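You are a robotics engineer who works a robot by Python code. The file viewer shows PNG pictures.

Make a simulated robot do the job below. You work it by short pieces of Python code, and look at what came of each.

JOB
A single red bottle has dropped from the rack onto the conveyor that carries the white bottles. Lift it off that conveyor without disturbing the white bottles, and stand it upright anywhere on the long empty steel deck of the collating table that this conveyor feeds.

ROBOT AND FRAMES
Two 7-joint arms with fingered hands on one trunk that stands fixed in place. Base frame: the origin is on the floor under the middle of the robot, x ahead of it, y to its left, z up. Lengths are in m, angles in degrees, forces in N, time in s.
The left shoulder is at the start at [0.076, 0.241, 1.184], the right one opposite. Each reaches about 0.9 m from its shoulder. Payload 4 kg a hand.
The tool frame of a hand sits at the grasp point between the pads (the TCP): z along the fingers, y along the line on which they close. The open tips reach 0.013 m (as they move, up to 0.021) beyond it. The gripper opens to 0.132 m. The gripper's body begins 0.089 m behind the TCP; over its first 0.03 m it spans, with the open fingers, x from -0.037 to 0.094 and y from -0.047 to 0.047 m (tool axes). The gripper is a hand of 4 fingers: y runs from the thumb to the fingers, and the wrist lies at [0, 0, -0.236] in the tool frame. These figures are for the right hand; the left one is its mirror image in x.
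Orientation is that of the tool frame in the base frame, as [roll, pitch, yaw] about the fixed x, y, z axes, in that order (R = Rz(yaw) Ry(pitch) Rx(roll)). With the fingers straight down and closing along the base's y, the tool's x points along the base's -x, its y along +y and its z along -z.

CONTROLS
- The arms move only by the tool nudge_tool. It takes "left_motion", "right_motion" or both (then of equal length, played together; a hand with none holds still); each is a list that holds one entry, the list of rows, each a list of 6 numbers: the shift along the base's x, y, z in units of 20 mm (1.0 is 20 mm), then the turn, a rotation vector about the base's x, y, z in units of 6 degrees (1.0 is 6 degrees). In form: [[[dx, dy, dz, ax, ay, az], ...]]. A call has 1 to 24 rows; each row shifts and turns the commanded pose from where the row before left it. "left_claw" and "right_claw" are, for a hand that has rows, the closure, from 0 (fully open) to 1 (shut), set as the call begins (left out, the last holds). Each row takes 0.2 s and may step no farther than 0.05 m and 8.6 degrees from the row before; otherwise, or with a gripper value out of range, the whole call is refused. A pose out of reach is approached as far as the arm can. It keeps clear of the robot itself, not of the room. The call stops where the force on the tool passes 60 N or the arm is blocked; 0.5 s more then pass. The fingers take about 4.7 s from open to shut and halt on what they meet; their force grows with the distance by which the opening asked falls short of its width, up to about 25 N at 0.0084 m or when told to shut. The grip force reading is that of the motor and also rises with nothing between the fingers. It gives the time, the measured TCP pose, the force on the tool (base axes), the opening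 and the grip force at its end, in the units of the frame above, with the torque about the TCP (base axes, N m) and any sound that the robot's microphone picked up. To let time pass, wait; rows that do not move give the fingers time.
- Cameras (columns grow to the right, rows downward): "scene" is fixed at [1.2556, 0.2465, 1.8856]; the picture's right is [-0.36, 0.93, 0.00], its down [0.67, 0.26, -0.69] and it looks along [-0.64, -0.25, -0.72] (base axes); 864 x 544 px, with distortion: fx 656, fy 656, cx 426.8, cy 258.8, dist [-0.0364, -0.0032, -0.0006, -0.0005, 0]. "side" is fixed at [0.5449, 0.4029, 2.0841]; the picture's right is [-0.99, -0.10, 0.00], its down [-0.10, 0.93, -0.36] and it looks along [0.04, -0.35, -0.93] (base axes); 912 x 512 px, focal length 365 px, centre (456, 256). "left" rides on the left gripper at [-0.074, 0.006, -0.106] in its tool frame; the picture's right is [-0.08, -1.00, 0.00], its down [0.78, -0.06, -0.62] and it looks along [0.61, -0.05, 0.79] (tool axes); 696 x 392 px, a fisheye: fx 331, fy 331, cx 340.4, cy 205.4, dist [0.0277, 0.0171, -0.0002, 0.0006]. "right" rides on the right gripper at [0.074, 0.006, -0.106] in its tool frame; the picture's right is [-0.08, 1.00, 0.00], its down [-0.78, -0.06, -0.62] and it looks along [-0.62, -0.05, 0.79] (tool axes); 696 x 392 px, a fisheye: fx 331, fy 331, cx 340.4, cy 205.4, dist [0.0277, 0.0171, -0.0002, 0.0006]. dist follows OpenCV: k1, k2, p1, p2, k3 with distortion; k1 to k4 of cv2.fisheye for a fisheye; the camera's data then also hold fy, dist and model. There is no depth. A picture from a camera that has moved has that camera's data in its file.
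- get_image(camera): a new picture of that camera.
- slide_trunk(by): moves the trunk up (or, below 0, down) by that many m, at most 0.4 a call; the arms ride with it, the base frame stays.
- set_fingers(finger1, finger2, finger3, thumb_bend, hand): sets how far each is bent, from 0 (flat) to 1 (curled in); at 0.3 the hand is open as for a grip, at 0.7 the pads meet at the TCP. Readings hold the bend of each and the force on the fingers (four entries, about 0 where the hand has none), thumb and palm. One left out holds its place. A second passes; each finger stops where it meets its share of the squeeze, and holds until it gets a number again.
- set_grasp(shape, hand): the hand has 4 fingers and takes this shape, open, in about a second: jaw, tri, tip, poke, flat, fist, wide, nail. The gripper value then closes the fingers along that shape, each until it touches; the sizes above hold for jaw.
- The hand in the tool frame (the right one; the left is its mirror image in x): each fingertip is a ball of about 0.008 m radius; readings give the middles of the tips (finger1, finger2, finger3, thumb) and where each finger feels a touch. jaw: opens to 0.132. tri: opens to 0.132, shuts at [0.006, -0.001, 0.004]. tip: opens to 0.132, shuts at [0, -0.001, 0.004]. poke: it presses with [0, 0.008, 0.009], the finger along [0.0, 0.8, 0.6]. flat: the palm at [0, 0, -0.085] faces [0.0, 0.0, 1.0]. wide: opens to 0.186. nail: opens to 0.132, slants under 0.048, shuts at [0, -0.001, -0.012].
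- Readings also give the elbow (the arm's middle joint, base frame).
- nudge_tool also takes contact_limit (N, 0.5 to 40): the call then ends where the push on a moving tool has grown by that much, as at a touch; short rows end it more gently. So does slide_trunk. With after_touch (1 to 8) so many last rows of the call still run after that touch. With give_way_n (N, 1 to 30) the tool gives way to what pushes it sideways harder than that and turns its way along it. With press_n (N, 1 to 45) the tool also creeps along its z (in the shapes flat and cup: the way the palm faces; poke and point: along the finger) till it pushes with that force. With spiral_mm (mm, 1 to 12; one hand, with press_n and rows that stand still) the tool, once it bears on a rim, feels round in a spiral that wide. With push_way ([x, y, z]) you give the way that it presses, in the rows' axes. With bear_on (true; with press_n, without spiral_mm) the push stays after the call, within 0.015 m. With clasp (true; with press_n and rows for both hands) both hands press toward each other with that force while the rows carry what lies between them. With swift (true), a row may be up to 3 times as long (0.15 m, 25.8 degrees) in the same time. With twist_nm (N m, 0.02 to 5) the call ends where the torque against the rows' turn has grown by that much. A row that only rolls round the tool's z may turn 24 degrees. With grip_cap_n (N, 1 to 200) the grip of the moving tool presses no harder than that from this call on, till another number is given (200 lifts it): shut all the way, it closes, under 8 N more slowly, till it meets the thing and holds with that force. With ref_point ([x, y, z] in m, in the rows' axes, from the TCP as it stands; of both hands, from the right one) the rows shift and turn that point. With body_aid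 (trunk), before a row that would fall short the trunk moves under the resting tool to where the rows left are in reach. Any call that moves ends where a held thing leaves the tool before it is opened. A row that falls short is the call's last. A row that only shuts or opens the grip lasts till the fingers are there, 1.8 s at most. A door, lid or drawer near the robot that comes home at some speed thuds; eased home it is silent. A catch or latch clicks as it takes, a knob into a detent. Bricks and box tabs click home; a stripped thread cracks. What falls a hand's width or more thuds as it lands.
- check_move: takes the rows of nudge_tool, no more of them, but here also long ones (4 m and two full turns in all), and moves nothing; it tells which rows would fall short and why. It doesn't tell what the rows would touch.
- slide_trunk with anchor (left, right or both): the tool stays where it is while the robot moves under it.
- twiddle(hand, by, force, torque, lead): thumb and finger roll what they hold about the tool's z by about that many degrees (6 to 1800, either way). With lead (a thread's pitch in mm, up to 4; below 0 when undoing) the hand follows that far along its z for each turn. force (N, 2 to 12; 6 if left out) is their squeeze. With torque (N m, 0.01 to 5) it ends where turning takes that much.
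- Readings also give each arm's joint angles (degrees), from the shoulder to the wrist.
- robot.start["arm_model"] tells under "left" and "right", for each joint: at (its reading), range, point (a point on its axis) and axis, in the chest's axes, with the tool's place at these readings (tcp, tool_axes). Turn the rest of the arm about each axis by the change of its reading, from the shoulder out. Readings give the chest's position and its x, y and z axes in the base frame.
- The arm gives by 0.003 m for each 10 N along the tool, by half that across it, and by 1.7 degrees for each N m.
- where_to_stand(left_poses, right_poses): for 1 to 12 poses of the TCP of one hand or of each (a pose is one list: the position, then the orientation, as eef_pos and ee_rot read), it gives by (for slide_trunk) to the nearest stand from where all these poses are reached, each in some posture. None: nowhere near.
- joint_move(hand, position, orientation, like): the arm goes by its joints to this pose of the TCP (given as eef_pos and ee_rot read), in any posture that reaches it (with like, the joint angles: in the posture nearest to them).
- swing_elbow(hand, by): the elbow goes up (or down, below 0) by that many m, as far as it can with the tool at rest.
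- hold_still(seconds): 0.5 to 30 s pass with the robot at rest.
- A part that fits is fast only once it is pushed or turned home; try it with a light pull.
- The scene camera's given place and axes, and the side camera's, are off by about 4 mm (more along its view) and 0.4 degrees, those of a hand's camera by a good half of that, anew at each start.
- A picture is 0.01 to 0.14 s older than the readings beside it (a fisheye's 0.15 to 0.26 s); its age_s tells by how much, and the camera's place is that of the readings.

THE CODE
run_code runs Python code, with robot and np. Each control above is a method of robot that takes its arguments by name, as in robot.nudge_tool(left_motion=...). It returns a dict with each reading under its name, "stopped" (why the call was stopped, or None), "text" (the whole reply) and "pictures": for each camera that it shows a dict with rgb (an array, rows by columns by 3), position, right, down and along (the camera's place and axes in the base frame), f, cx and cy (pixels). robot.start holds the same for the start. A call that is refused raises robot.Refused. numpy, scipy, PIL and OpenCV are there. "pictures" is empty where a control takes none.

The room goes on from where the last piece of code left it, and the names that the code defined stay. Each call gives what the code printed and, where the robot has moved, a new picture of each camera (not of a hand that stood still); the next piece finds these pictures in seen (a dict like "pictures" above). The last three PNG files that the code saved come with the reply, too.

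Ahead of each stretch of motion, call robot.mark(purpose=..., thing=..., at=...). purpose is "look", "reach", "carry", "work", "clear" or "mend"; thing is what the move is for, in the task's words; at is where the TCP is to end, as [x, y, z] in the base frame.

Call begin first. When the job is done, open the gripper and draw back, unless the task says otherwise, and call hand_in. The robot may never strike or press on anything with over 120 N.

Request:
begin()

```text
The code runs in /workdir/runs/start0.
time: 0.0
left_eef_pos: [0.5376, 0.0574, 1.1442]
left_ee_rot: [180.0, 0.0, 179.9]
left_force: [-0.2, -0.4, -0.1]
left_ft_torque: [0.01, 0.04, 0.0]
left_grip_width: 0.1317
left_grasp_force: 0.1
left_shape: jaw
left_bend: [0.3, 0.3, 0.3, 0.3]
left_finger forces: [0.0, 0.0, 0.1, 0.0, 0.1, 0.1]
left_fingertips: [[-0.0228, 0.0733, 0.0048], [-0.0003, 0.0742, 0.0054], [0.0226, 0.0735, 0.0055], [0.0005, -0.0756, 0.0046]]
left_joint angles: [160.0, -13.5, 15.3, 83.7, 5.4, -67.8, 107.7]
left_elbow: [0.2496, 0.1543, 1.4697]
right_eef_pos: [0.2528, -0.5984, 1.1145]
right_ee_rot: [-179.9, 0.0, 180.0]
right_force: [-0.1, -0.5, 0.3]
right_ft_torque: [0.0, 0.02, 0.0]
right_grip_width: 0.1319
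right_grasp_force: 0.0
right_shape: jaw
right_bend: [0.3, 0.3, 0.3, 0.3]
right_finger forces: [0.0, 0.1, 0.0, 0.1, 0.1, 0.0]
right_fingertips: [[0.0224, 0.074, 0.0051], [0.0, 0.0734, 0.0046], [-0.023, 0.0737, 0.0051], [-0.0003, -0.0749, 0.0043]]
right_joint angles: [136.9, 4.0, -91.5, 109.5, -128.8, 76.0, -19.1]
right_elbow: [0.3331, -0.2937, 1.4058]
trunk travel left (down, up): [-0.198, 0.153]
chest position: [0.0578, -0.0004, 1.1862]
chest axes: [[0.9948, -0.0002, -0.1018], [0.0002, 1.0, 0.0], [0.1018, 0.0, 0.9948]]
at 0 s; pictures: scene, right, left, side
```

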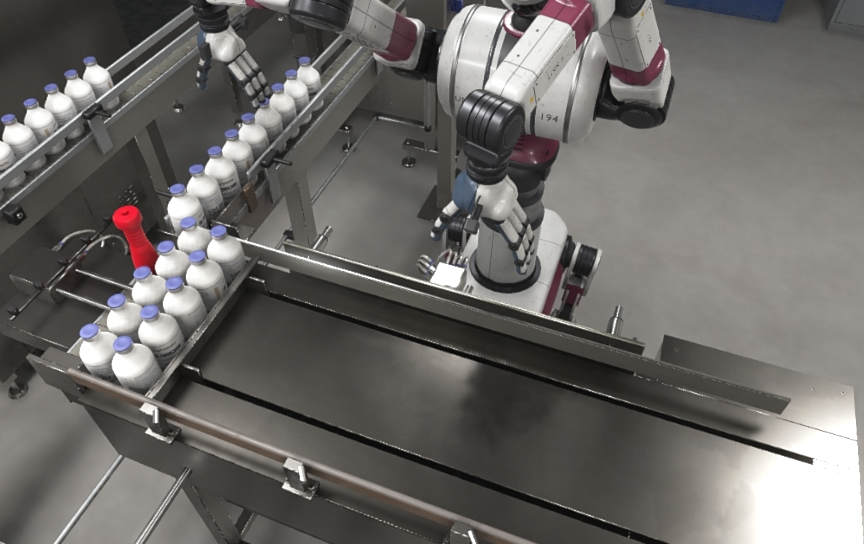

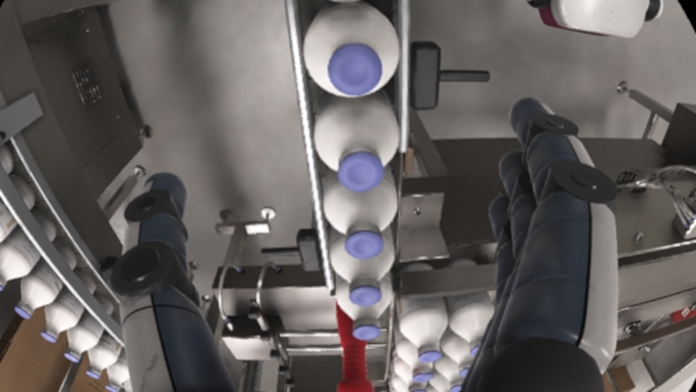

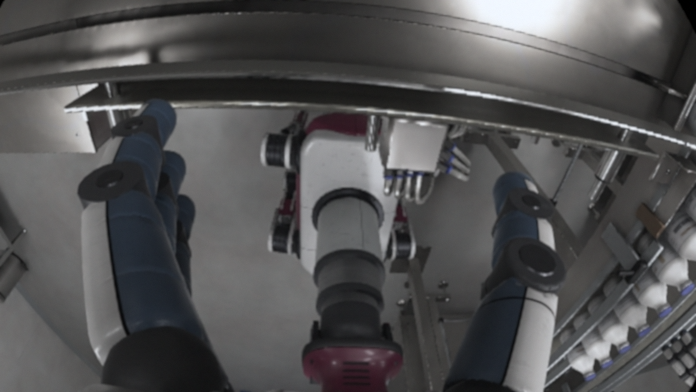

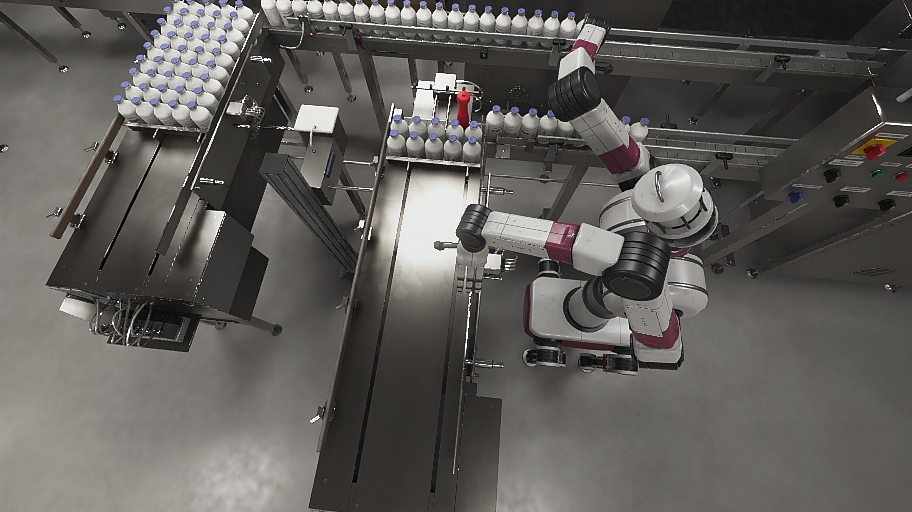

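```python
from PIL import Image
import cv2
P=robot.start['pictures']
for k,v in P.items():
    print(k,{a:(b if a!='rgb' else b.shape) for a,b in v.items()})
def crop(p,box,s,name):
    im=Image.fromarray(p['rgb']).crop(box)
    im=im.resize((im.width*s,im.height*s),Image.BICUBIC); im.save(name)
crop(P['scene'],(60,160,280,400),5,'a.png')
crop(P['side'],(380,60,540,180),7,'b.png')
crop(P['right'],(270,250,470,392),6,'c.png')
print(robot.start['arm_model'])
```

```text
scene {'position': array([1.2556, 0.2465, 1.8856]), 'right': array([-0.3609,  0.9326,  0.    ]), 'down': array([ 0.6741,  0.2609, -0.6911]), 'along': array([-0.6445, -0.2494, -0.7228]), 'f': 656.0, 'cx': 426.8, 'cy': 258.8, 'fy': 656.0, 'dist': array([-0.0364, -0.0032, -0.0006, -0.0005,  0.    ]), 'model': 'radial', 'age_s': 0.064, 'rgb': (544, 864, 3)}
right {'position': array([ 0.1794, -0.591 ,  1.2199]), 'right': array([ 7.620e-02,  9.971e-01, -7.000e-04]), 'down': array([ 0.7841, -0.0595,  0.6178]), 'along': array([ 0.6161, -0.0476, -0.7862]), 'f': 331.0, 'cx': 340.4, 'cy': 205.4, 'fy': 331.0, 'dist': array([ 0.0277,  0.0171, -0.0002,  0.0006]), 'model': 'fisheye', 'age_s': 0.208, 'rgb': (392, 696, 3)}
left {'position': array([0.6106, 0.0635, 1.2478]), 'right': array([ 7.600e-02, -9.971e-01, -8.000e-04]), 'down': array([-0.7858, -0.0604,  0.6155]), 'along': array([-0.6137, -0.0461, -0.7882]), 'f': 331.0, 'cx': 340.4, 'cy': 205.4, 'fy': 331.0, 'dist': array([ 0.0277,  0.0171, -0.0002,  0.0006]), 'model': 'fisheye', 'age_s': 0.173, 'rgb': (392, 696, 3)}
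side {'position': array([0.5449, 0.4029, 2.0841]), 'right': array([-0.9948, -0.1023,  0.    ]), 'down': array([-0.0956,  0.9297, -0.3556]), 'along': array([ 0.0364, -0.3537, -0.9346]), 'f': 364.9, 'cx': 456.0, 'cy': 256.0, 'age_s': 0.077, 'rgb': (512, 912, 3)}
{'left': {'at': [159.98, -13.49, 15.34, 83.71, 5.39, -67.82, 107.67], 'range': [[-66.0, 170.0], [-23.0, 147.0], [-147.0, 147.0], [2.0, 144.0], [-164.0, 164.0], [-115.0, 115.0], [-172.0, 172.0]], 'point': [[0.02, 0.1702, 0.0], [0.02, 0.2412, 0.0], [0.0543, 0.2172, 0.0941], [0.1612, 0.1533, 0.3018], [0.2612, 0.1186, 0.3017], [0.4585, 0.058, 0.2402], [0.4641, 0.058, 0.1854]], 'axis': [[0.0, -1.0, 0.0], [-0.9396, 0.0, 0.3424], [-0.3329, 0.2333, -0.9136], [0.3256, 0.9378, 0.1208], [-0.9161, 0.2813, 0.2857], [-0.3022, -0.9528, -0.0309], [-0.1019, 0.0, 0.9948]], 'slides': [False, False, False, False, False, False, False], 'tcp': [0.4826, 0.058, 0.005], 'tool_axes': [[-0.9948, 0.0002, -0.1019], [0.0002, 1.0, 0.0], [0.1019, 0.0, -0.9948]]}, 'right': {'at': [136.85, 3.98, -91.54, 109.46, -128.81, 75.96, -19.12], 'range': [[-66.0, 170.0], [-23.0, 147.0], [-147.0, 147.0], [2.0, 144.0], [-164.0, 164.0], [-115.0, 115.0], [-172.0, 172.0]], 'point': [[0.02, -0.1702, 0.0], [0.02, -0.2412, 0.0], [0.0902, -0.2484, 0.0749], [0.2521, -0.2954, 0.2488], [0.2415, -0.4004, 0.2417], [0.179, -0.598, 0.1829], [0.1846, -0.5981, 0.1282]], 'axis': [[0.0, -1.0, 0.0], [0.7296, 0.0, -0.6839], [0.6822, -0.0694, 0.7278], [0.7281, -0.0269, -0.685], [-0.2905, -0.9171, -0.2728], [0.9401, -0.3267, 0.097], [0.1023, -0.0011, -0.9948]], 'slides': [False, False, False, False, False, False, False], 'tcp': [0.2031, -0.5983, -0.0522], 'tool_axes': [[-0.9948, -0.001, -0.1023], [-0.0008, 1.0, -0.0011], [0.1023, -0.0011, -0.9948]]}}
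at 0 s; pictures: a.png, b.png, c.png
```

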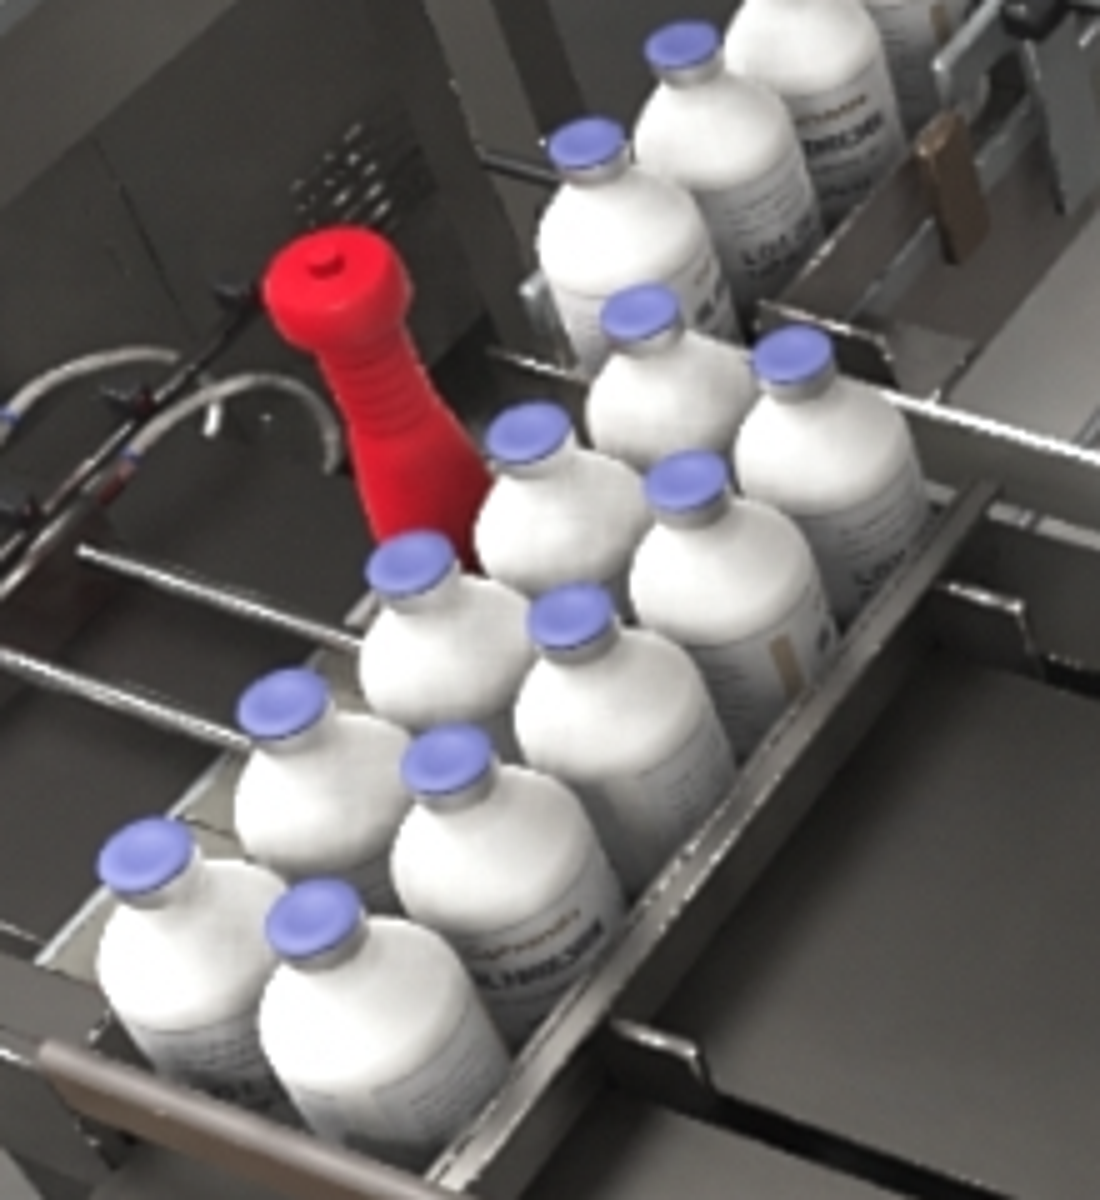

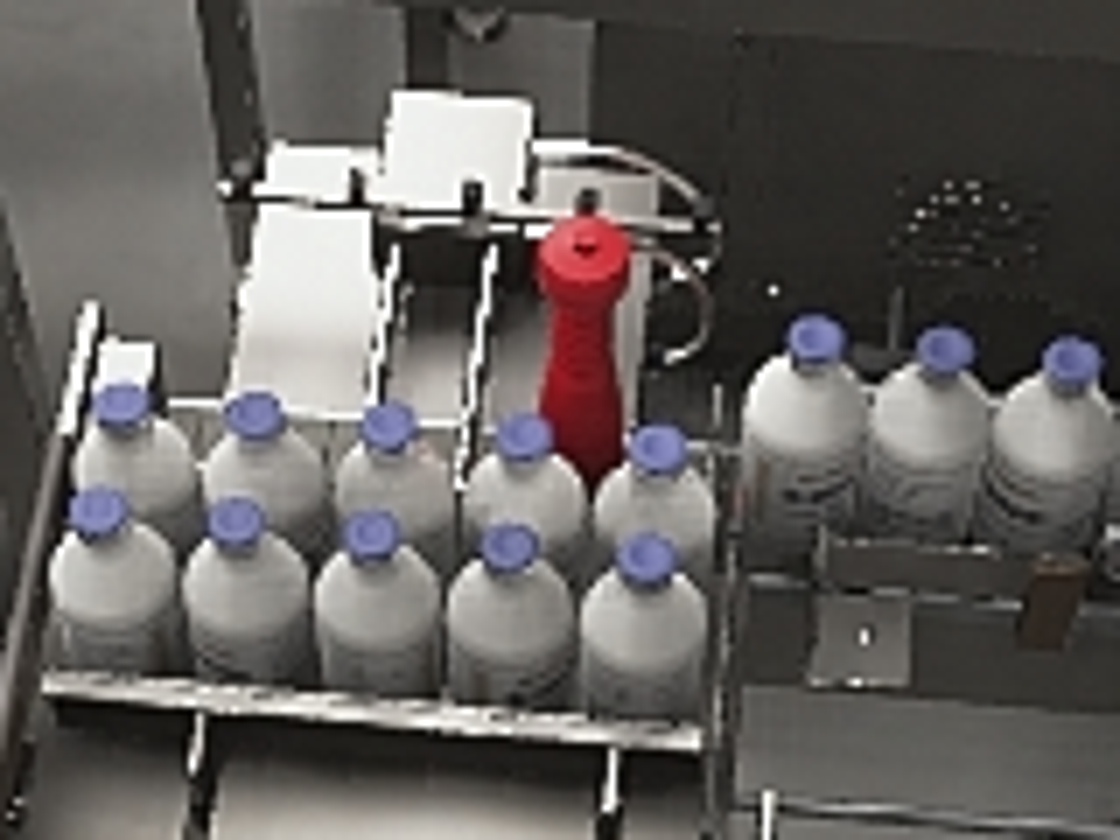

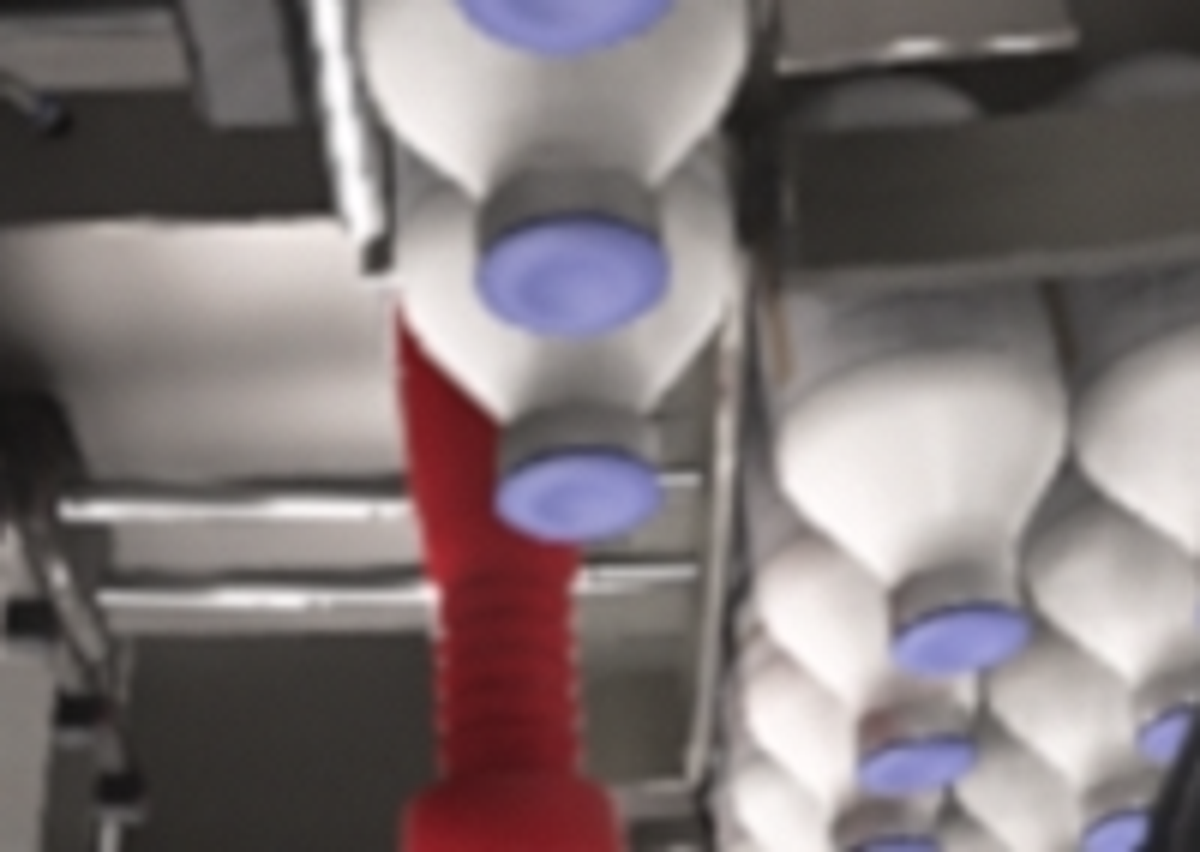

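```python
def KD(p):
    K=np.array([[p['f'],0,p['cx']],[0,p.get('fy',p['f']),p['cy']],[0,0,1.]])
    return K,p.get('dist',None)
def Rm(p): return np.stack([p['right'],p['down'],p['along']],1)
def ray(p,uv):
    K,D=KD(p); pt=np.array([[uv]],float)
    if p.get('model')=='fisheye': n=cv2.fisheye.undistortPoints(pt,K,np.array(D))[0,0]
    else: n=cv2.undistortPoints(pt,K,None if D is None else np.array(D))[0,0]
    d=Rm(p)@np.array([n[0],n[1],1]); return np.array(p['position']),d/np.linalg.norm(d)
def proj(p,X):
    X=np.atleast_2d(X).astype(float); K,D=KD(p)
    c=(X-p['position'])@Rm(p)
    if p.get('model')=='fisheye': u,_=cv2.fisheye.projectPoints(c[:,None,:].copy(),np.zeros(3),np.zeros(3),K,np.array(D))
    else: u,_=cv2.projectPoints(c,np.zeros(3),np.zeros(3),K,None if D is None else np.array(D))
    return u[:,0,:]
def tri(*obs):
    A=np.zeros((3,3));b=np.zeros(3);rs=[]
    for p,uv in obs:
        o,d=ray(p,uv);M=np.eye(3)-np.outer(d,d);A+=M;b+=M@o;rs.append((o,M))
    X=np.linalg.solve(A,b)
    return X.round(4),[round(float(np.linalg.norm(M@(X-o))),4) for o,M in rs]
def onz(p,uv,z):
    o,d=ray(p,uv);return (o+d*(z-o[2])/d[2]).round(4)
S,T,Rr=P['scene'],P['side'],P['right']
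a=lambda x,y:(S,(60+(x+.5)/5-.5,160+(y+.5)/5-.5))
b=lambda x,y:(T,(380+(x+.5)/7-.5,60+(y+.5)/7-.5))
c=lambda x,y:(Rr,(270+(x+.5)/6-.5,250+(y+.5)/6-.5))
print('red tip',tri(a(323,257),b(586,238)))
print('conv last',tri(a(585,141),b(817,336),c(580,498)),tri(a(585,141),b(817,336)))
print('conv 2',tri(a(682,43),b(944,348),c(572,277)))
print('row1 0',tri(a(639,308),b(658,446),c(962,638)))
print('row1 1',tri(a(527,431),b(524,435),c(916,763)))
print('row1 2',tri(a(409,561),b(388,424)))
print('row1 3',tri(a(283,702),b(254,413)))
print('row1 4',tri(a(145,854),b(121,402)))
print('row2 0',tri(a(792,353),b(647,557)))
print('row2 4',tri(a(313,917),b(99,508)))
crop(S,(140,220,500,544),3,'a.png')
crop(T,(300,140,520,512),4,'b.png')
crop(S,(500,280,864,544),3,'c.png')
```

```text
red tip (array([ 0.6218, -0.5983,  1.0754]), [0.0009, 0.0009])
conv last (array([ 0.4981, -0.5857,  1.0366]), [0.0016, 0.0024, 0.002]) (array([ 0.4992, -0.5818,  1.0393]), [0.0013, 0.0013])
conv 2 (array([ 0.4314, -0.5858,  1.0358]), [0.0023, 0.003, 0.0018])
row1 0 (array([ 0.5736, -0.5061,  1.0364]), [0.0023, 0.0025, 0.0015])
row1 1 (array([ 0.6429, -0.5069,  1.0356]), [0.0019, 0.0023, 0.0022])
row1 2 (array([ 0.7132, -0.5013,  1.0402]), [0.0008, 0.0008])
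row1 3 (array([ 0.7821, -0.5007,  1.0401]), [0.0004, 0.0004])
row1 4 (array([ 0.851 , -0.5012,  1.0393]), [0.0002, 0.0002])
row2 0 (array([ 0.5747, -0.4331,  1.0405]), [0.0015, 0.0015])
row2 4 (array([ 0.8512, -0.4333,  1.0394]), [0.0003, 0.0003])
at 0 s; pictures: a.png, b.png, c.png
```

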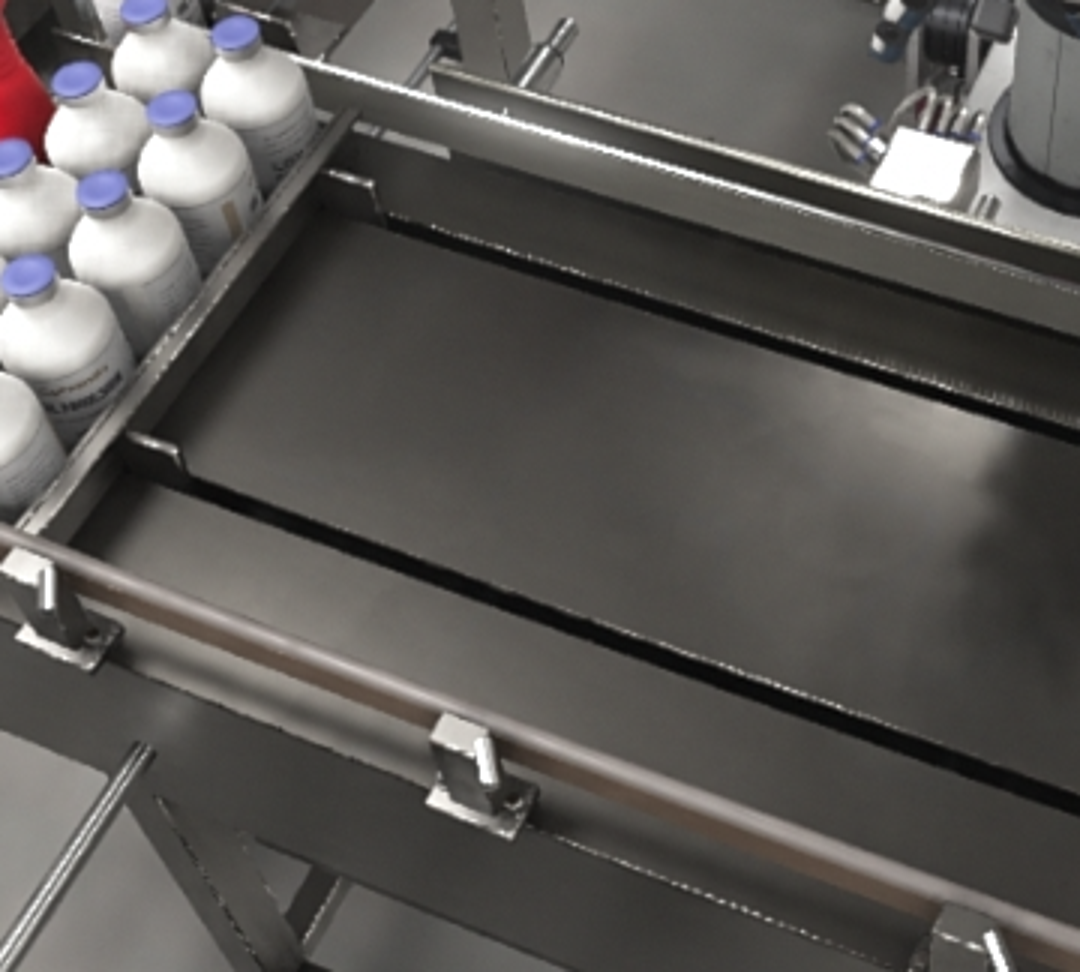

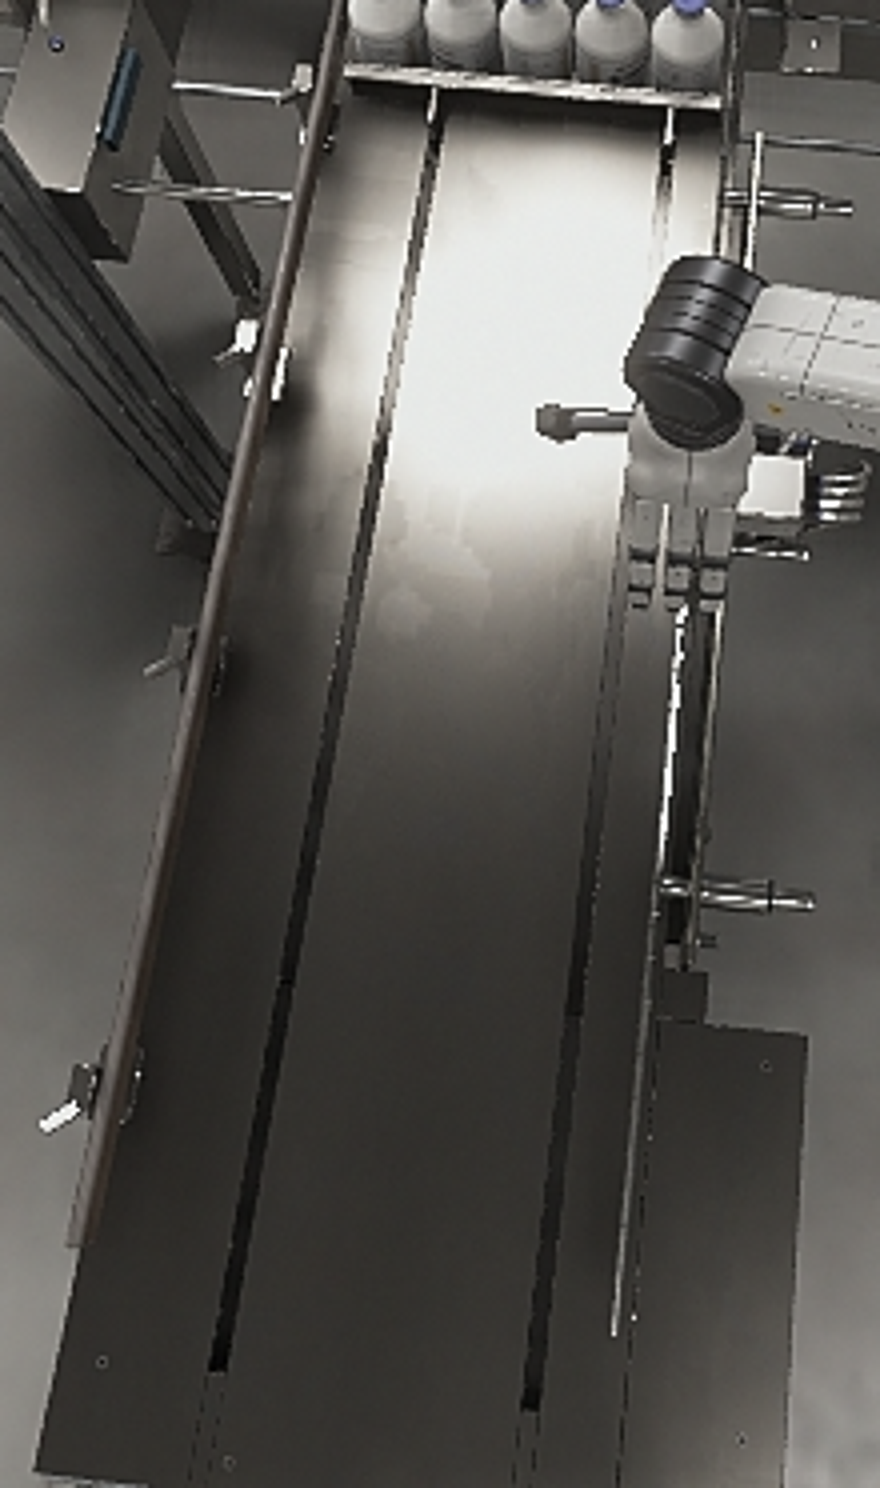

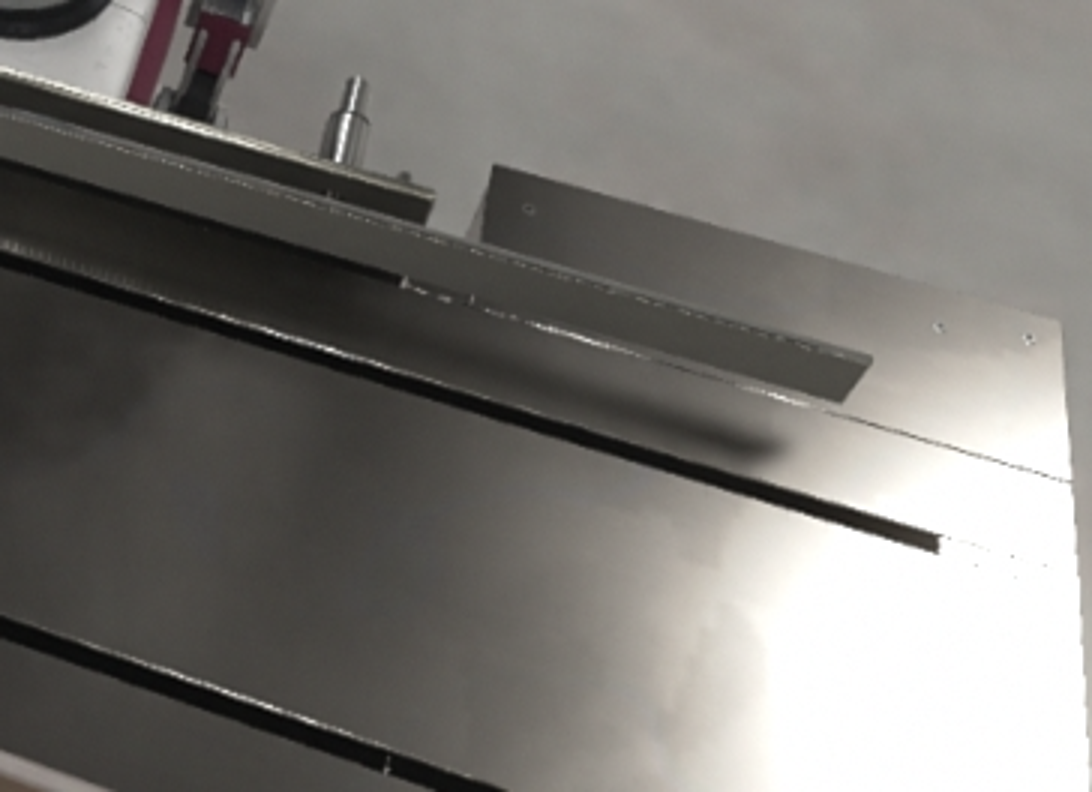

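```python
a2=lambda x,y:(S,(140+(x+.5)/3-.5,220+(y+.5)/3-.5))
b2=lambda x,y:(T,(300+(x+.5)/4-.5,140+(y+.5)/4-.5))
c2=lambda x,y:(S,(500+(x+.5)/3-.5,280+(y+.5)/3-.5))
print('slot end',tri(c2(939,545),b2(530,1409)))
print('plate corner',tri(c2(494,165),b2(807,1037)))
print('screw',tri(c2(529,209),b2(766,1066)))
print('screw',tri(c2(938,327),b2(741,1440)))
print('rail end',tri(c2(873,358),b2(614,1336)))
print('slot seam',tri(c2(387,764),b2(284,984)))
print('bar',tri(a2(352,110),b2(722,102)))
for z in (0.89,):
  for q in [a2(400,225),a2(700,320),a2(1000,410),a2(200,490),a2(600,635),a2(1000,772),b2(435,160),b2(380,460),b2(284,984),b2(667,165),b2(574,1010)]:
    print(onz(q[0],q[1],z))
# red mask outlines
for nm,p in (('S',S),('T',T),('R',Rr)):
    im=p['rgb'].astype(int); m=(im[...,0]>90)&(im[...,0]>2.2*im[...,1])&(im[...,0]>2.2*im[...,2])
    n,l,st,_=cv2.connectedComponentsWithStats(m.astype(np.uint8))
    u=proj(p,[0.622,-0.6,1.03])[0]; k=l[min(int(u[1]),l.shape[0]-1),int(u[0])]
    print(nm,u,st[k])
    if nm!='S':
      for r in range(st[k][1],st[k][1]+st[k][3],2):
        xs=np.where(l[r]==k)[0]
        pts=[]
        for x in (xs.min()-.5,xs.max()+.5):
            o,d=ray(p,(x,r))
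            ax=1 if nm=='T' else 0
            pts.append(o+d*((-0.6 if ax else 0.622)-o[ax])/d[ax])
        print(r,np.round((pts[0]+pts[1])/2,4),round(np.linalg.norm(pts[0]-pts[1]),4))
```

```text
slot end (array([0.584 , 0.6555, 0.9115]), [0.0031, 0.0031])
plate corner (array([0.4076, 0.3968, 0.9081]), [0.0035, 0.0035])
screw (array([0.4372, 0.4203, 0.9119]), [0.0032, 0.0032])
screw (array([0.4378, 0.6577, 0.9119]), [0.0042, 0.0042])
rail end (array([0.5318, 0.593 , 0.9844]), [0.0033, 0.0033])
slot seam (array([0.8043, 0.398 , 0.9082]), [0.0056, 0.0056])
bar (array([ 0.5374, -0.3916,  0.9504]), [0.001, 0.001])
[ 0.5714 -0.3479  0.89  ]
[ 0.5717 -0.1285  0.89  ]
[0.5688 0.0719 0.89  ]
[ 0.7963 -0.3533  0.89  ]
[ 0.7953 -0.0887  0.89  ]
[0.7914 0.1462 0.89  ]
[ 0.8034 -0.3397  0.89  ]
[ 0.806  -0.0321  0.89  ]
[0.8096 0.4035 0.89  ]
[ 0.5834 -0.3568  0.89  ]
[0.585  0.3992 0.89  ]
S [131.69063311 228.90990913] [ 112  205   46   63 1438]
T [463.03811172 102.47092938] [457  90  13  32 255]
90 [ 0.6215 -0.6     1.0888] 0.0071
92 [ 0.6142 -0.6     1.0805] 0.0215
94 [ 0.614  -0.6     1.0713] 0.0288
96 [ 0.6192 -0.6     1.0614] 0.0399
98 [ 0.6244 -0.6     1.0514] 0.0439
100 [ 0.6224 -0.6     1.042 ] 0.0405
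102 [ 0.6241 -0.6     1.0321] 0.0297
104 [ 0.6258 -0.6     1.022 ] 0.0261
106 [ 0.6256 -0.6     1.012 ] 0.0263
108 [ 0.6255 -0.6     1.0019] 0.0265
110 [ 0.6253 -0.6     0.9916] 0.0267
112 [ 0.6251 -0.6     0.9812] 0.0346
114 [ 0.625  -0.6     0.9707] 0.0348
116 [ 0.6248 -0.6     0.9599] 0.0351
118 [ 0.6266 -0.6     0.9489] 0.0393
120 [ 0.6264 -0.6     0.9378] 0.0237
R [358.38040926 371.76958176] [ 337  306   36   86 1363]
306 [ 0.622  -0.6305  0.9149] 0.0016
308 [ 0.622  -0.6296  0.9189] 0.0032
310 [ 0.622  -0.628   0.9228] 0.0064
312 [ 0.622  -0.6256  0.9268] 0.0079
314 [ 0.622  -0.6241  0.9306] 0.011
316 [ 0.622  -0.6233  0.9344] 0.0125
318 [ 0.622  -0.6202  0.9383] 0.0187
320 [ 0.622  -0.6187  0.9421] 0.0217
322 [ 0.622  -0.6195  0.9458] 0.0201
324 [ 0.622  -0.618   0.9495] 0.02
326 [ 0.622  -0.618   0.9531] 0.0199
328 [ 0.622  -0.618   0.9567] 0.0198
330 [ 0.622  -0.6188  0.9602] 0.0182
332 [ 0.622  -0.6188  0.9638] 0.0181
334 [ 0.622  -0.6181  0.9673] 0.0165
336 [ 0.622  -0.6166  0.9708] 0.0164
338 [ 0.622  -0.6152  0.9744] 0.0193
340 [ 0.622  -0.6123  0.978 ] 0.0252
342 [ 0.622  -0.6065  0.9817] 0.0338
344 [ 0.622  -0.6073  0.9851] 0.0352
346 [ 0.622  -0.6066  0.9884] 0.0306
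348 [ 0.622  -0.6059  0.9918] 0.0291
350 [ 0.622  -0.606   0.9951] 0.0289
352 [ 0.622  -0.6061  0.9984] 0.0288
354 [ 0.622  -0.6054  1.0017] 0.0273
356 [ 0.622  -0.6048  1.005 ] 0.0286
358 [ 0.622  -0.6063  1.0081] 0.0285
360 [ 0.622  -0.6057  1.0114] 0.0298
362 [ 0.622  -0.6064  1.0145] 0.0311
364 [ 0.622  -0.6065  1.0177] 0.031
366 [ 0.622  -0.6059  1.0209] 0.0294
368 [ 0.622 -0.606  1.024] 0.0321
370 [ 0.622  -0.606   1.0271] 0.0292
372 [ 0.622  -0.6061  1.0302] 0.0291
374 [ 0.622  -0.6055  1.0333] 0.0304
376 [ 0.622  -0.6062  1.0363] 0.0289
378 [ 0.622  -0.596   1.0398] 0.0082
380 [ 0.622  -0.5975  1.0428] 0.0164
382 [ 0.622  -0.5969  1.0458] 0.0231
384 [ 0.622  -0.6058  1.0485] 0.0434
386 [ 0.622  -0.6066  1.0515] 0.0446
388 [ 0.622  -0.606   1.0545] 0.0458
390 [ 0.622  -0.606   1.0574] 0.0456
at 0 s; pictures: none, as the robot has not moved
```

```python
from scipy.spatial.transform import Rotation as Ro
def Rtool(yaw,tilt):
    return Ro.from_euler('z',yaw,degrees=True)*Ro.from_euler('y',-tilt,degrees=True)*Ro.from_euler('xyz',[180,0,180],degrees=True)
def row(p0,R0,p1,R1):
    return list((np.array(p1)-p0)/0.02)+list((R1*R0.inv()).as_rotvec(degrees=True)/6)
p0=np.array(robot.start['right_eef_pos']);R0=Ro.from_euler('xyz',robot.start['right_ee_rot'],degrees=True)
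for yaw,tilt in [(-30,8),(-30,12),(-30,16),(-30,20),(-15,16)]:
    Rg=Rtool(yaw,tilt); z=Rg.as_matrix()[:,2]
    g=np.array([0.622,-0.602,1.06])
    Rp=Rtool(0,tilt)
    W=[(p0,R0),(g-0.07*z,Rg),(g,Rg),(g+[0,0,0.17],Rg),(np.array([0.69,-0.3,1.23]),Rp),(np.array([0.69,-0.24,1.06]),Rp)]
    rows=[row(*W[i],*W[i+1]) for i in range(len(W)-1)]
    r=robot.check_move(right_motion=[rows]); print(yaw,tilt,z.round(2),r['text'])
im=robot.get_image(camera='scene')['pictures']['scene']
print(np.abs(cv2.blur(im['rgb'],(5,5)).astype(int)-cv2.blur(S['rgb'],(5,5))).max())
```

```text
-30 8 [ 0.12 -0.07 -0.99] right hand would fall short: row 3, 4 (row 3: the arm is stretched; short by 0.043 m and 0.0 degrees; another posture of the arm reaches the last pose; with body_aid the robot looks for a place from which the rows are in reach)
right fingertips at the last pose, as now bent (base frame): [[0.668, -0.166, 1.051], [0.691, -0.166, 1.054], [0.714, -0.166, 1.058], [0.691, -0.315, 1.055]]
-30 12 [ 0.18 -0.1  -0.98] right hand would fall short: row 3, 5 (row 3: the arm is stretched; short by 0.003 m and 0.0 degrees; another posture of the arm reaches the last pose; with body_aid the robot looks for a place from which the rows are in reach)
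right fingertips at the last pose, as now bent (base frame): [[0.669, -0.166, 1.05], [0.691, -0.166, 1.054], [0.714, -0.166, 1.059], [0.691, -0.315, 1.055]]
-30 16 [ 0.24 -0.14 -0.96] every row is in reach
right fingertips at the last pose, as now bent (base frame): [[0.67, -0.166, 1.048], [0.692, -0.166, 1.054], [0.714, -0.166, 1.061], [0.692, -0.315, 1.055]]
-30 20 [ 0.3  -0.17 -0.94] every row is in reach
right fingertips at the last pose, as now bent (base frame): [[0.67, -0.166, 1.047], [0.692, -0.166, 1.055], [0.714, -0.166, 1.062], [0.692, -0.315, 1.055]]
-15 16 [ 0.27 -0.07 -0.96] every row is in reach
right fingertips at the last pose, as now bent (base frame): [[0.67, -0.166, 1.048], [0.692, -0.166, 1.054], [0.714, -0.166, 1.061], [0.692, -0.315, 1.055]]
3
at 0 s; pictures: scene, side
```

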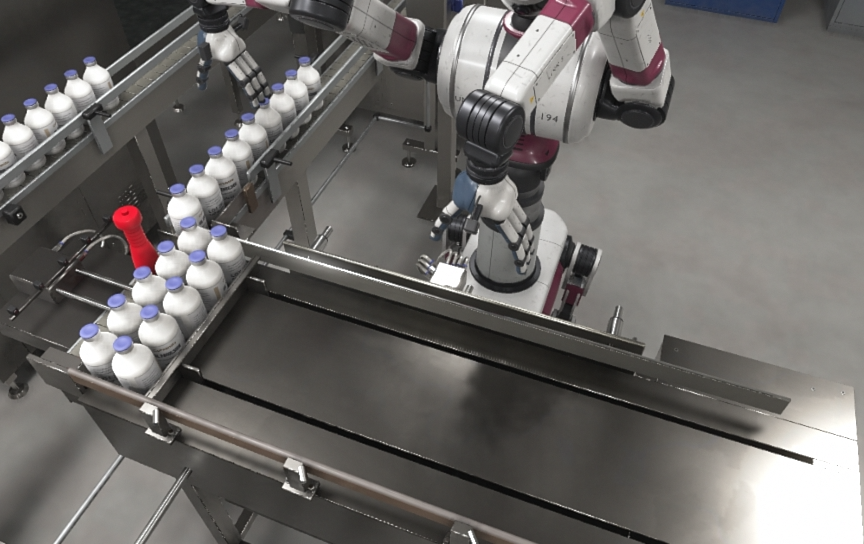

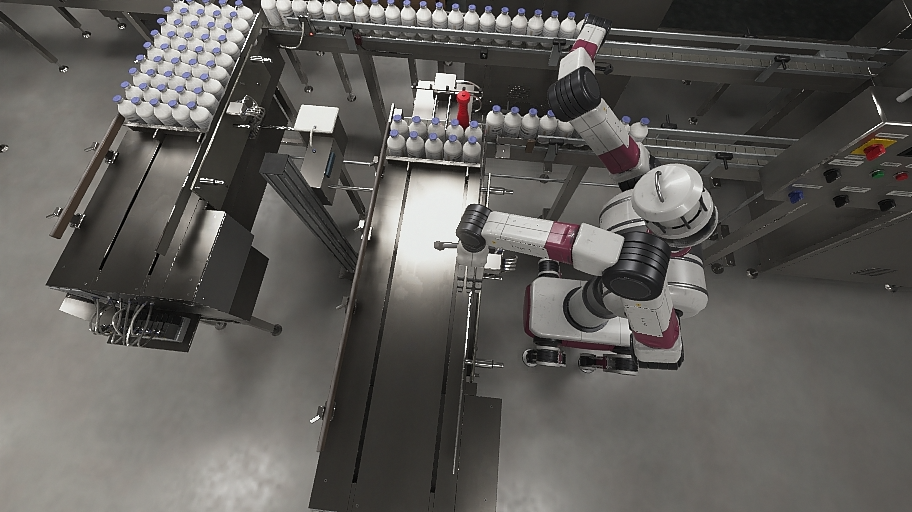

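```python
from scipy.spatial.transform import Slerp
def ease(n):
    t=np.linspace(0,1,n+1); return 0.5-0.5*np.cos(np.pi*t)
def bez(C,t):
    C=[np.array(c,float) for c in C]
    while len(C)>1: C=[(1-t)*C[i]+t*C[i+1] for i in range(len(C)-1)]
    return C[0]
def path(pts,Ra,Rb,n):
    pts=np.array(pts); L=np.r_[0,np.cumsum(np.linalg.norm(np.diff(pts,axis=0),axis=1))]
    s=ease(n); Q=np.stack([np.interp(s*L[-1],L,pts[:,k]) for k in range(3)],1)
    Rs=Slerp([0,1],Ro.concatenate([Ra,Rb]))(s)
    return [[float(v) for v in row(Q[i],Rs[i],Q[i+1],Rs[i+1])] for i in range(n)]
Rg=Rtool(-25,16); zg=Rg.as_matrix()[:,2]
g=np.array([0.622,-0.602,1.06]); pre=g-0.06*zg
rows=path([bez([p0,[0.5,-0.59,1.16],pre],t) for t in np.linspace(0,1,50)],p0,R0,14) if False else path([bez([p0,[0.5,-0.59,1.16],pre],t) for t in np.linspace(0,1,50)],R0,Rg,14)
ck=robot.check_move(right_motion=[rows])['text'];print(ck)
if 'every row' in ck:
    robot.mark(purpose='reach',thing='red bottle',at=[float(v) for v in g])
    r=robot.nudge_tool(right_motion=[rows],right_claw=0.35); print(r['text'])
    cp,cR=pre.copy(),Rg
```

```text
every row is in reach
right fingertips at the last pose, as now bent (base frame): [[0.62, -0.519, 1.106], [0.64, -0.529, 1.112], [0.66, -0.538, 1.118], [0.577, -0.664, 1.113]]
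time: 3.4
left_eef_pos: [0.5376, 0.0575, 1.1442]
left_ee_rot: [180.0, 0.0, 179.9]
left_force: [-0.5, -0.9, 0.7]
left_ft_torque: [0.06, -0.05, 0.0]
left_grip_width: 0.1317
left_grasp_force: 0.0
left_shape: jaw
left_bend: [0.3, 0.3, 0.3, 0.3]
left_finger forces: [0.2, 0.1, 0.1, 0.0, 0.1, 0.0]
left_fingertips: [[-0.0228, 0.0733, 0.0048], [-0.0003, 0.0742, 0.0054], [0.0226, 0.0735, 0.0055], [0.0005, -0.0756, 0.0046]]
left_joint angles: [160.0, -13.5, 15.3, 83.7, 5.4, -67.8, 107.7]
left_elbow: [0.2496, 0.1543, 1.4697]
right_eef_pos: [0.6069, -0.594, 1.1156]
right_ee_rot: [179.8, 15.8, 155.0]
right_force: [-0.1, 0.7, 0.7]
right_ft_torque: [-0.01, -0.01, -0.01]
right_grip_width: 0.084
right_grasp_force: 0.1
right_shape: jaw
right_bend: [0.44, 0.44, 0.44, 0.45]
right_finger forces: [0.1, 0.0, 0.0, 0.1, 0.0, 0.0]
right_fingertips: [[0.023, 0.0513, 0.0046], [0.0, 0.0516, 0.0045], [-0.0237, 0.0508, 0.0049], [0.0, -0.053, 0.0038]]
right_joint angles: [119.8, 3.7, -81.2, 62.6, -105.4, 80.3, 49.3]
right_elbow: [0.3913, -0.2919, 1.3172]
right joints allow a turn about the tool's z of: [120.0, -230.0]
trunk travel left (down, up): [-0.198, 0.153]
chest position: [0.0577, -0.0004, 1.1863]
chest axes: [[0.9948, 0.0, -0.1017], [0.0, 1.0, 0.0], [0.1017, 0.0, 0.9948]]
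at 3 s; pictures: scene, right, side
```

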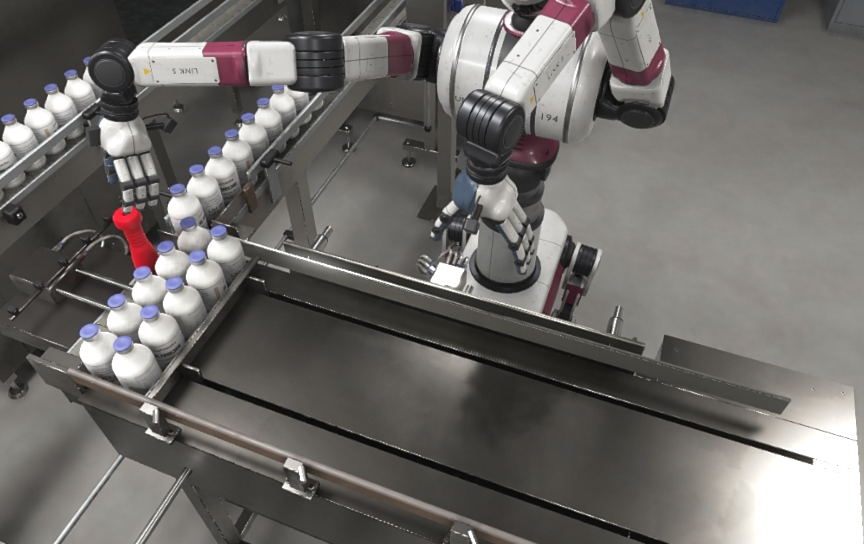

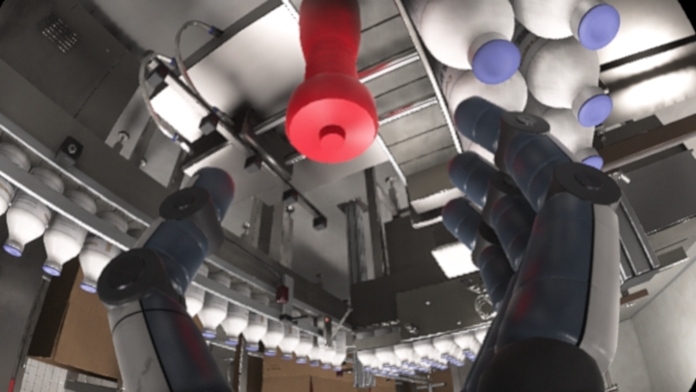

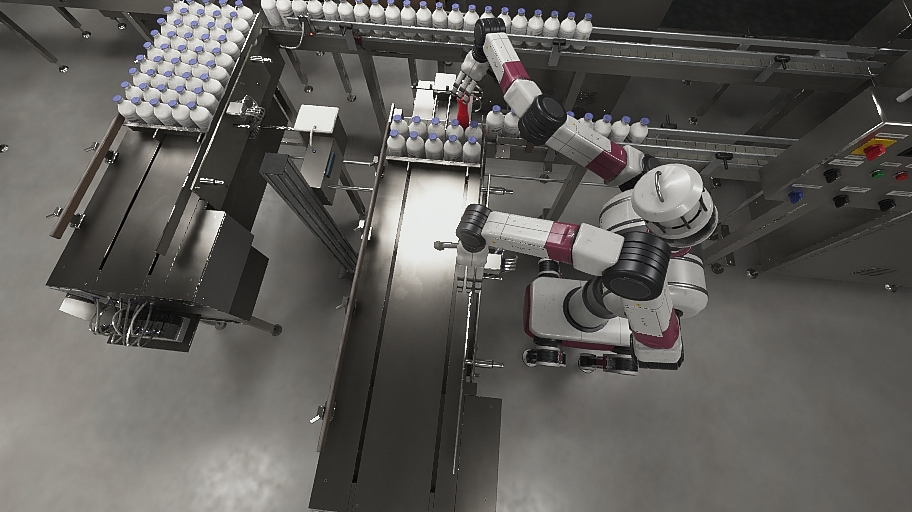

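```python
H=seen['right']; S1=seen['scene']
print(H['position'])
crop(H,(250,0,420,190),6,'a.png')
crop(S1,(80,150,200,290),8,'b.png')
print(tri((H,(333,139)),a(323,257),b(586,238)))
print(tri((H,(333,139)),a(323,257)))
print('row1 1',tri((H,(496,62)),a(527,431),b(524,435),c(916,763)),tri((H,(496,62)),c(916,763)))
print('row1 2',tri((H,(496,62)),a(409,561),b(388,424)))
Rn=Ro.from_euler('xyz',r['right_ee_rot'],degrees=True)
tips=np.array(r['right_eef_pos'])+Rn.apply(r['right_fingertips'])
print(proj(H,tips)); print((proj(S1,tips)-[80,150]+.5)*8)
```

```text
[ 0.5198 -0.5469  1.1985]
(array([ 0.6205, -0.6025,  1.072 ]), [0.0014, 0.0014, 0.0022])
(array([ 0.6192, -0.6031,  1.0728]), [0.0006, 0.0006])
row1 1 (array([ 0.6424, -0.5072,  1.0352]), [0.001, 0.0017, 0.0025, 0.0023]) (array([ 0.6392, -0.5089,  1.0379]), [0.0009, 0.0009])
row1 2 (array([ 0.695 , -0.5129,  1.0109]), [0.0325, 0.0121, 0.0237])
[[470.338274   118.23327575]
 [464.07190999 169.75933127]
 [454.72037642 213.56585621]
 [214.7650859  187.0019702 ]]
[[565.49945178 426.60224689]
 [466.93818215 451.5623442 ]
 [360.68804674 477.47670341]
 [258.97101386 235.11151927]]
at 3 s; pictures: a.png, b.png
```

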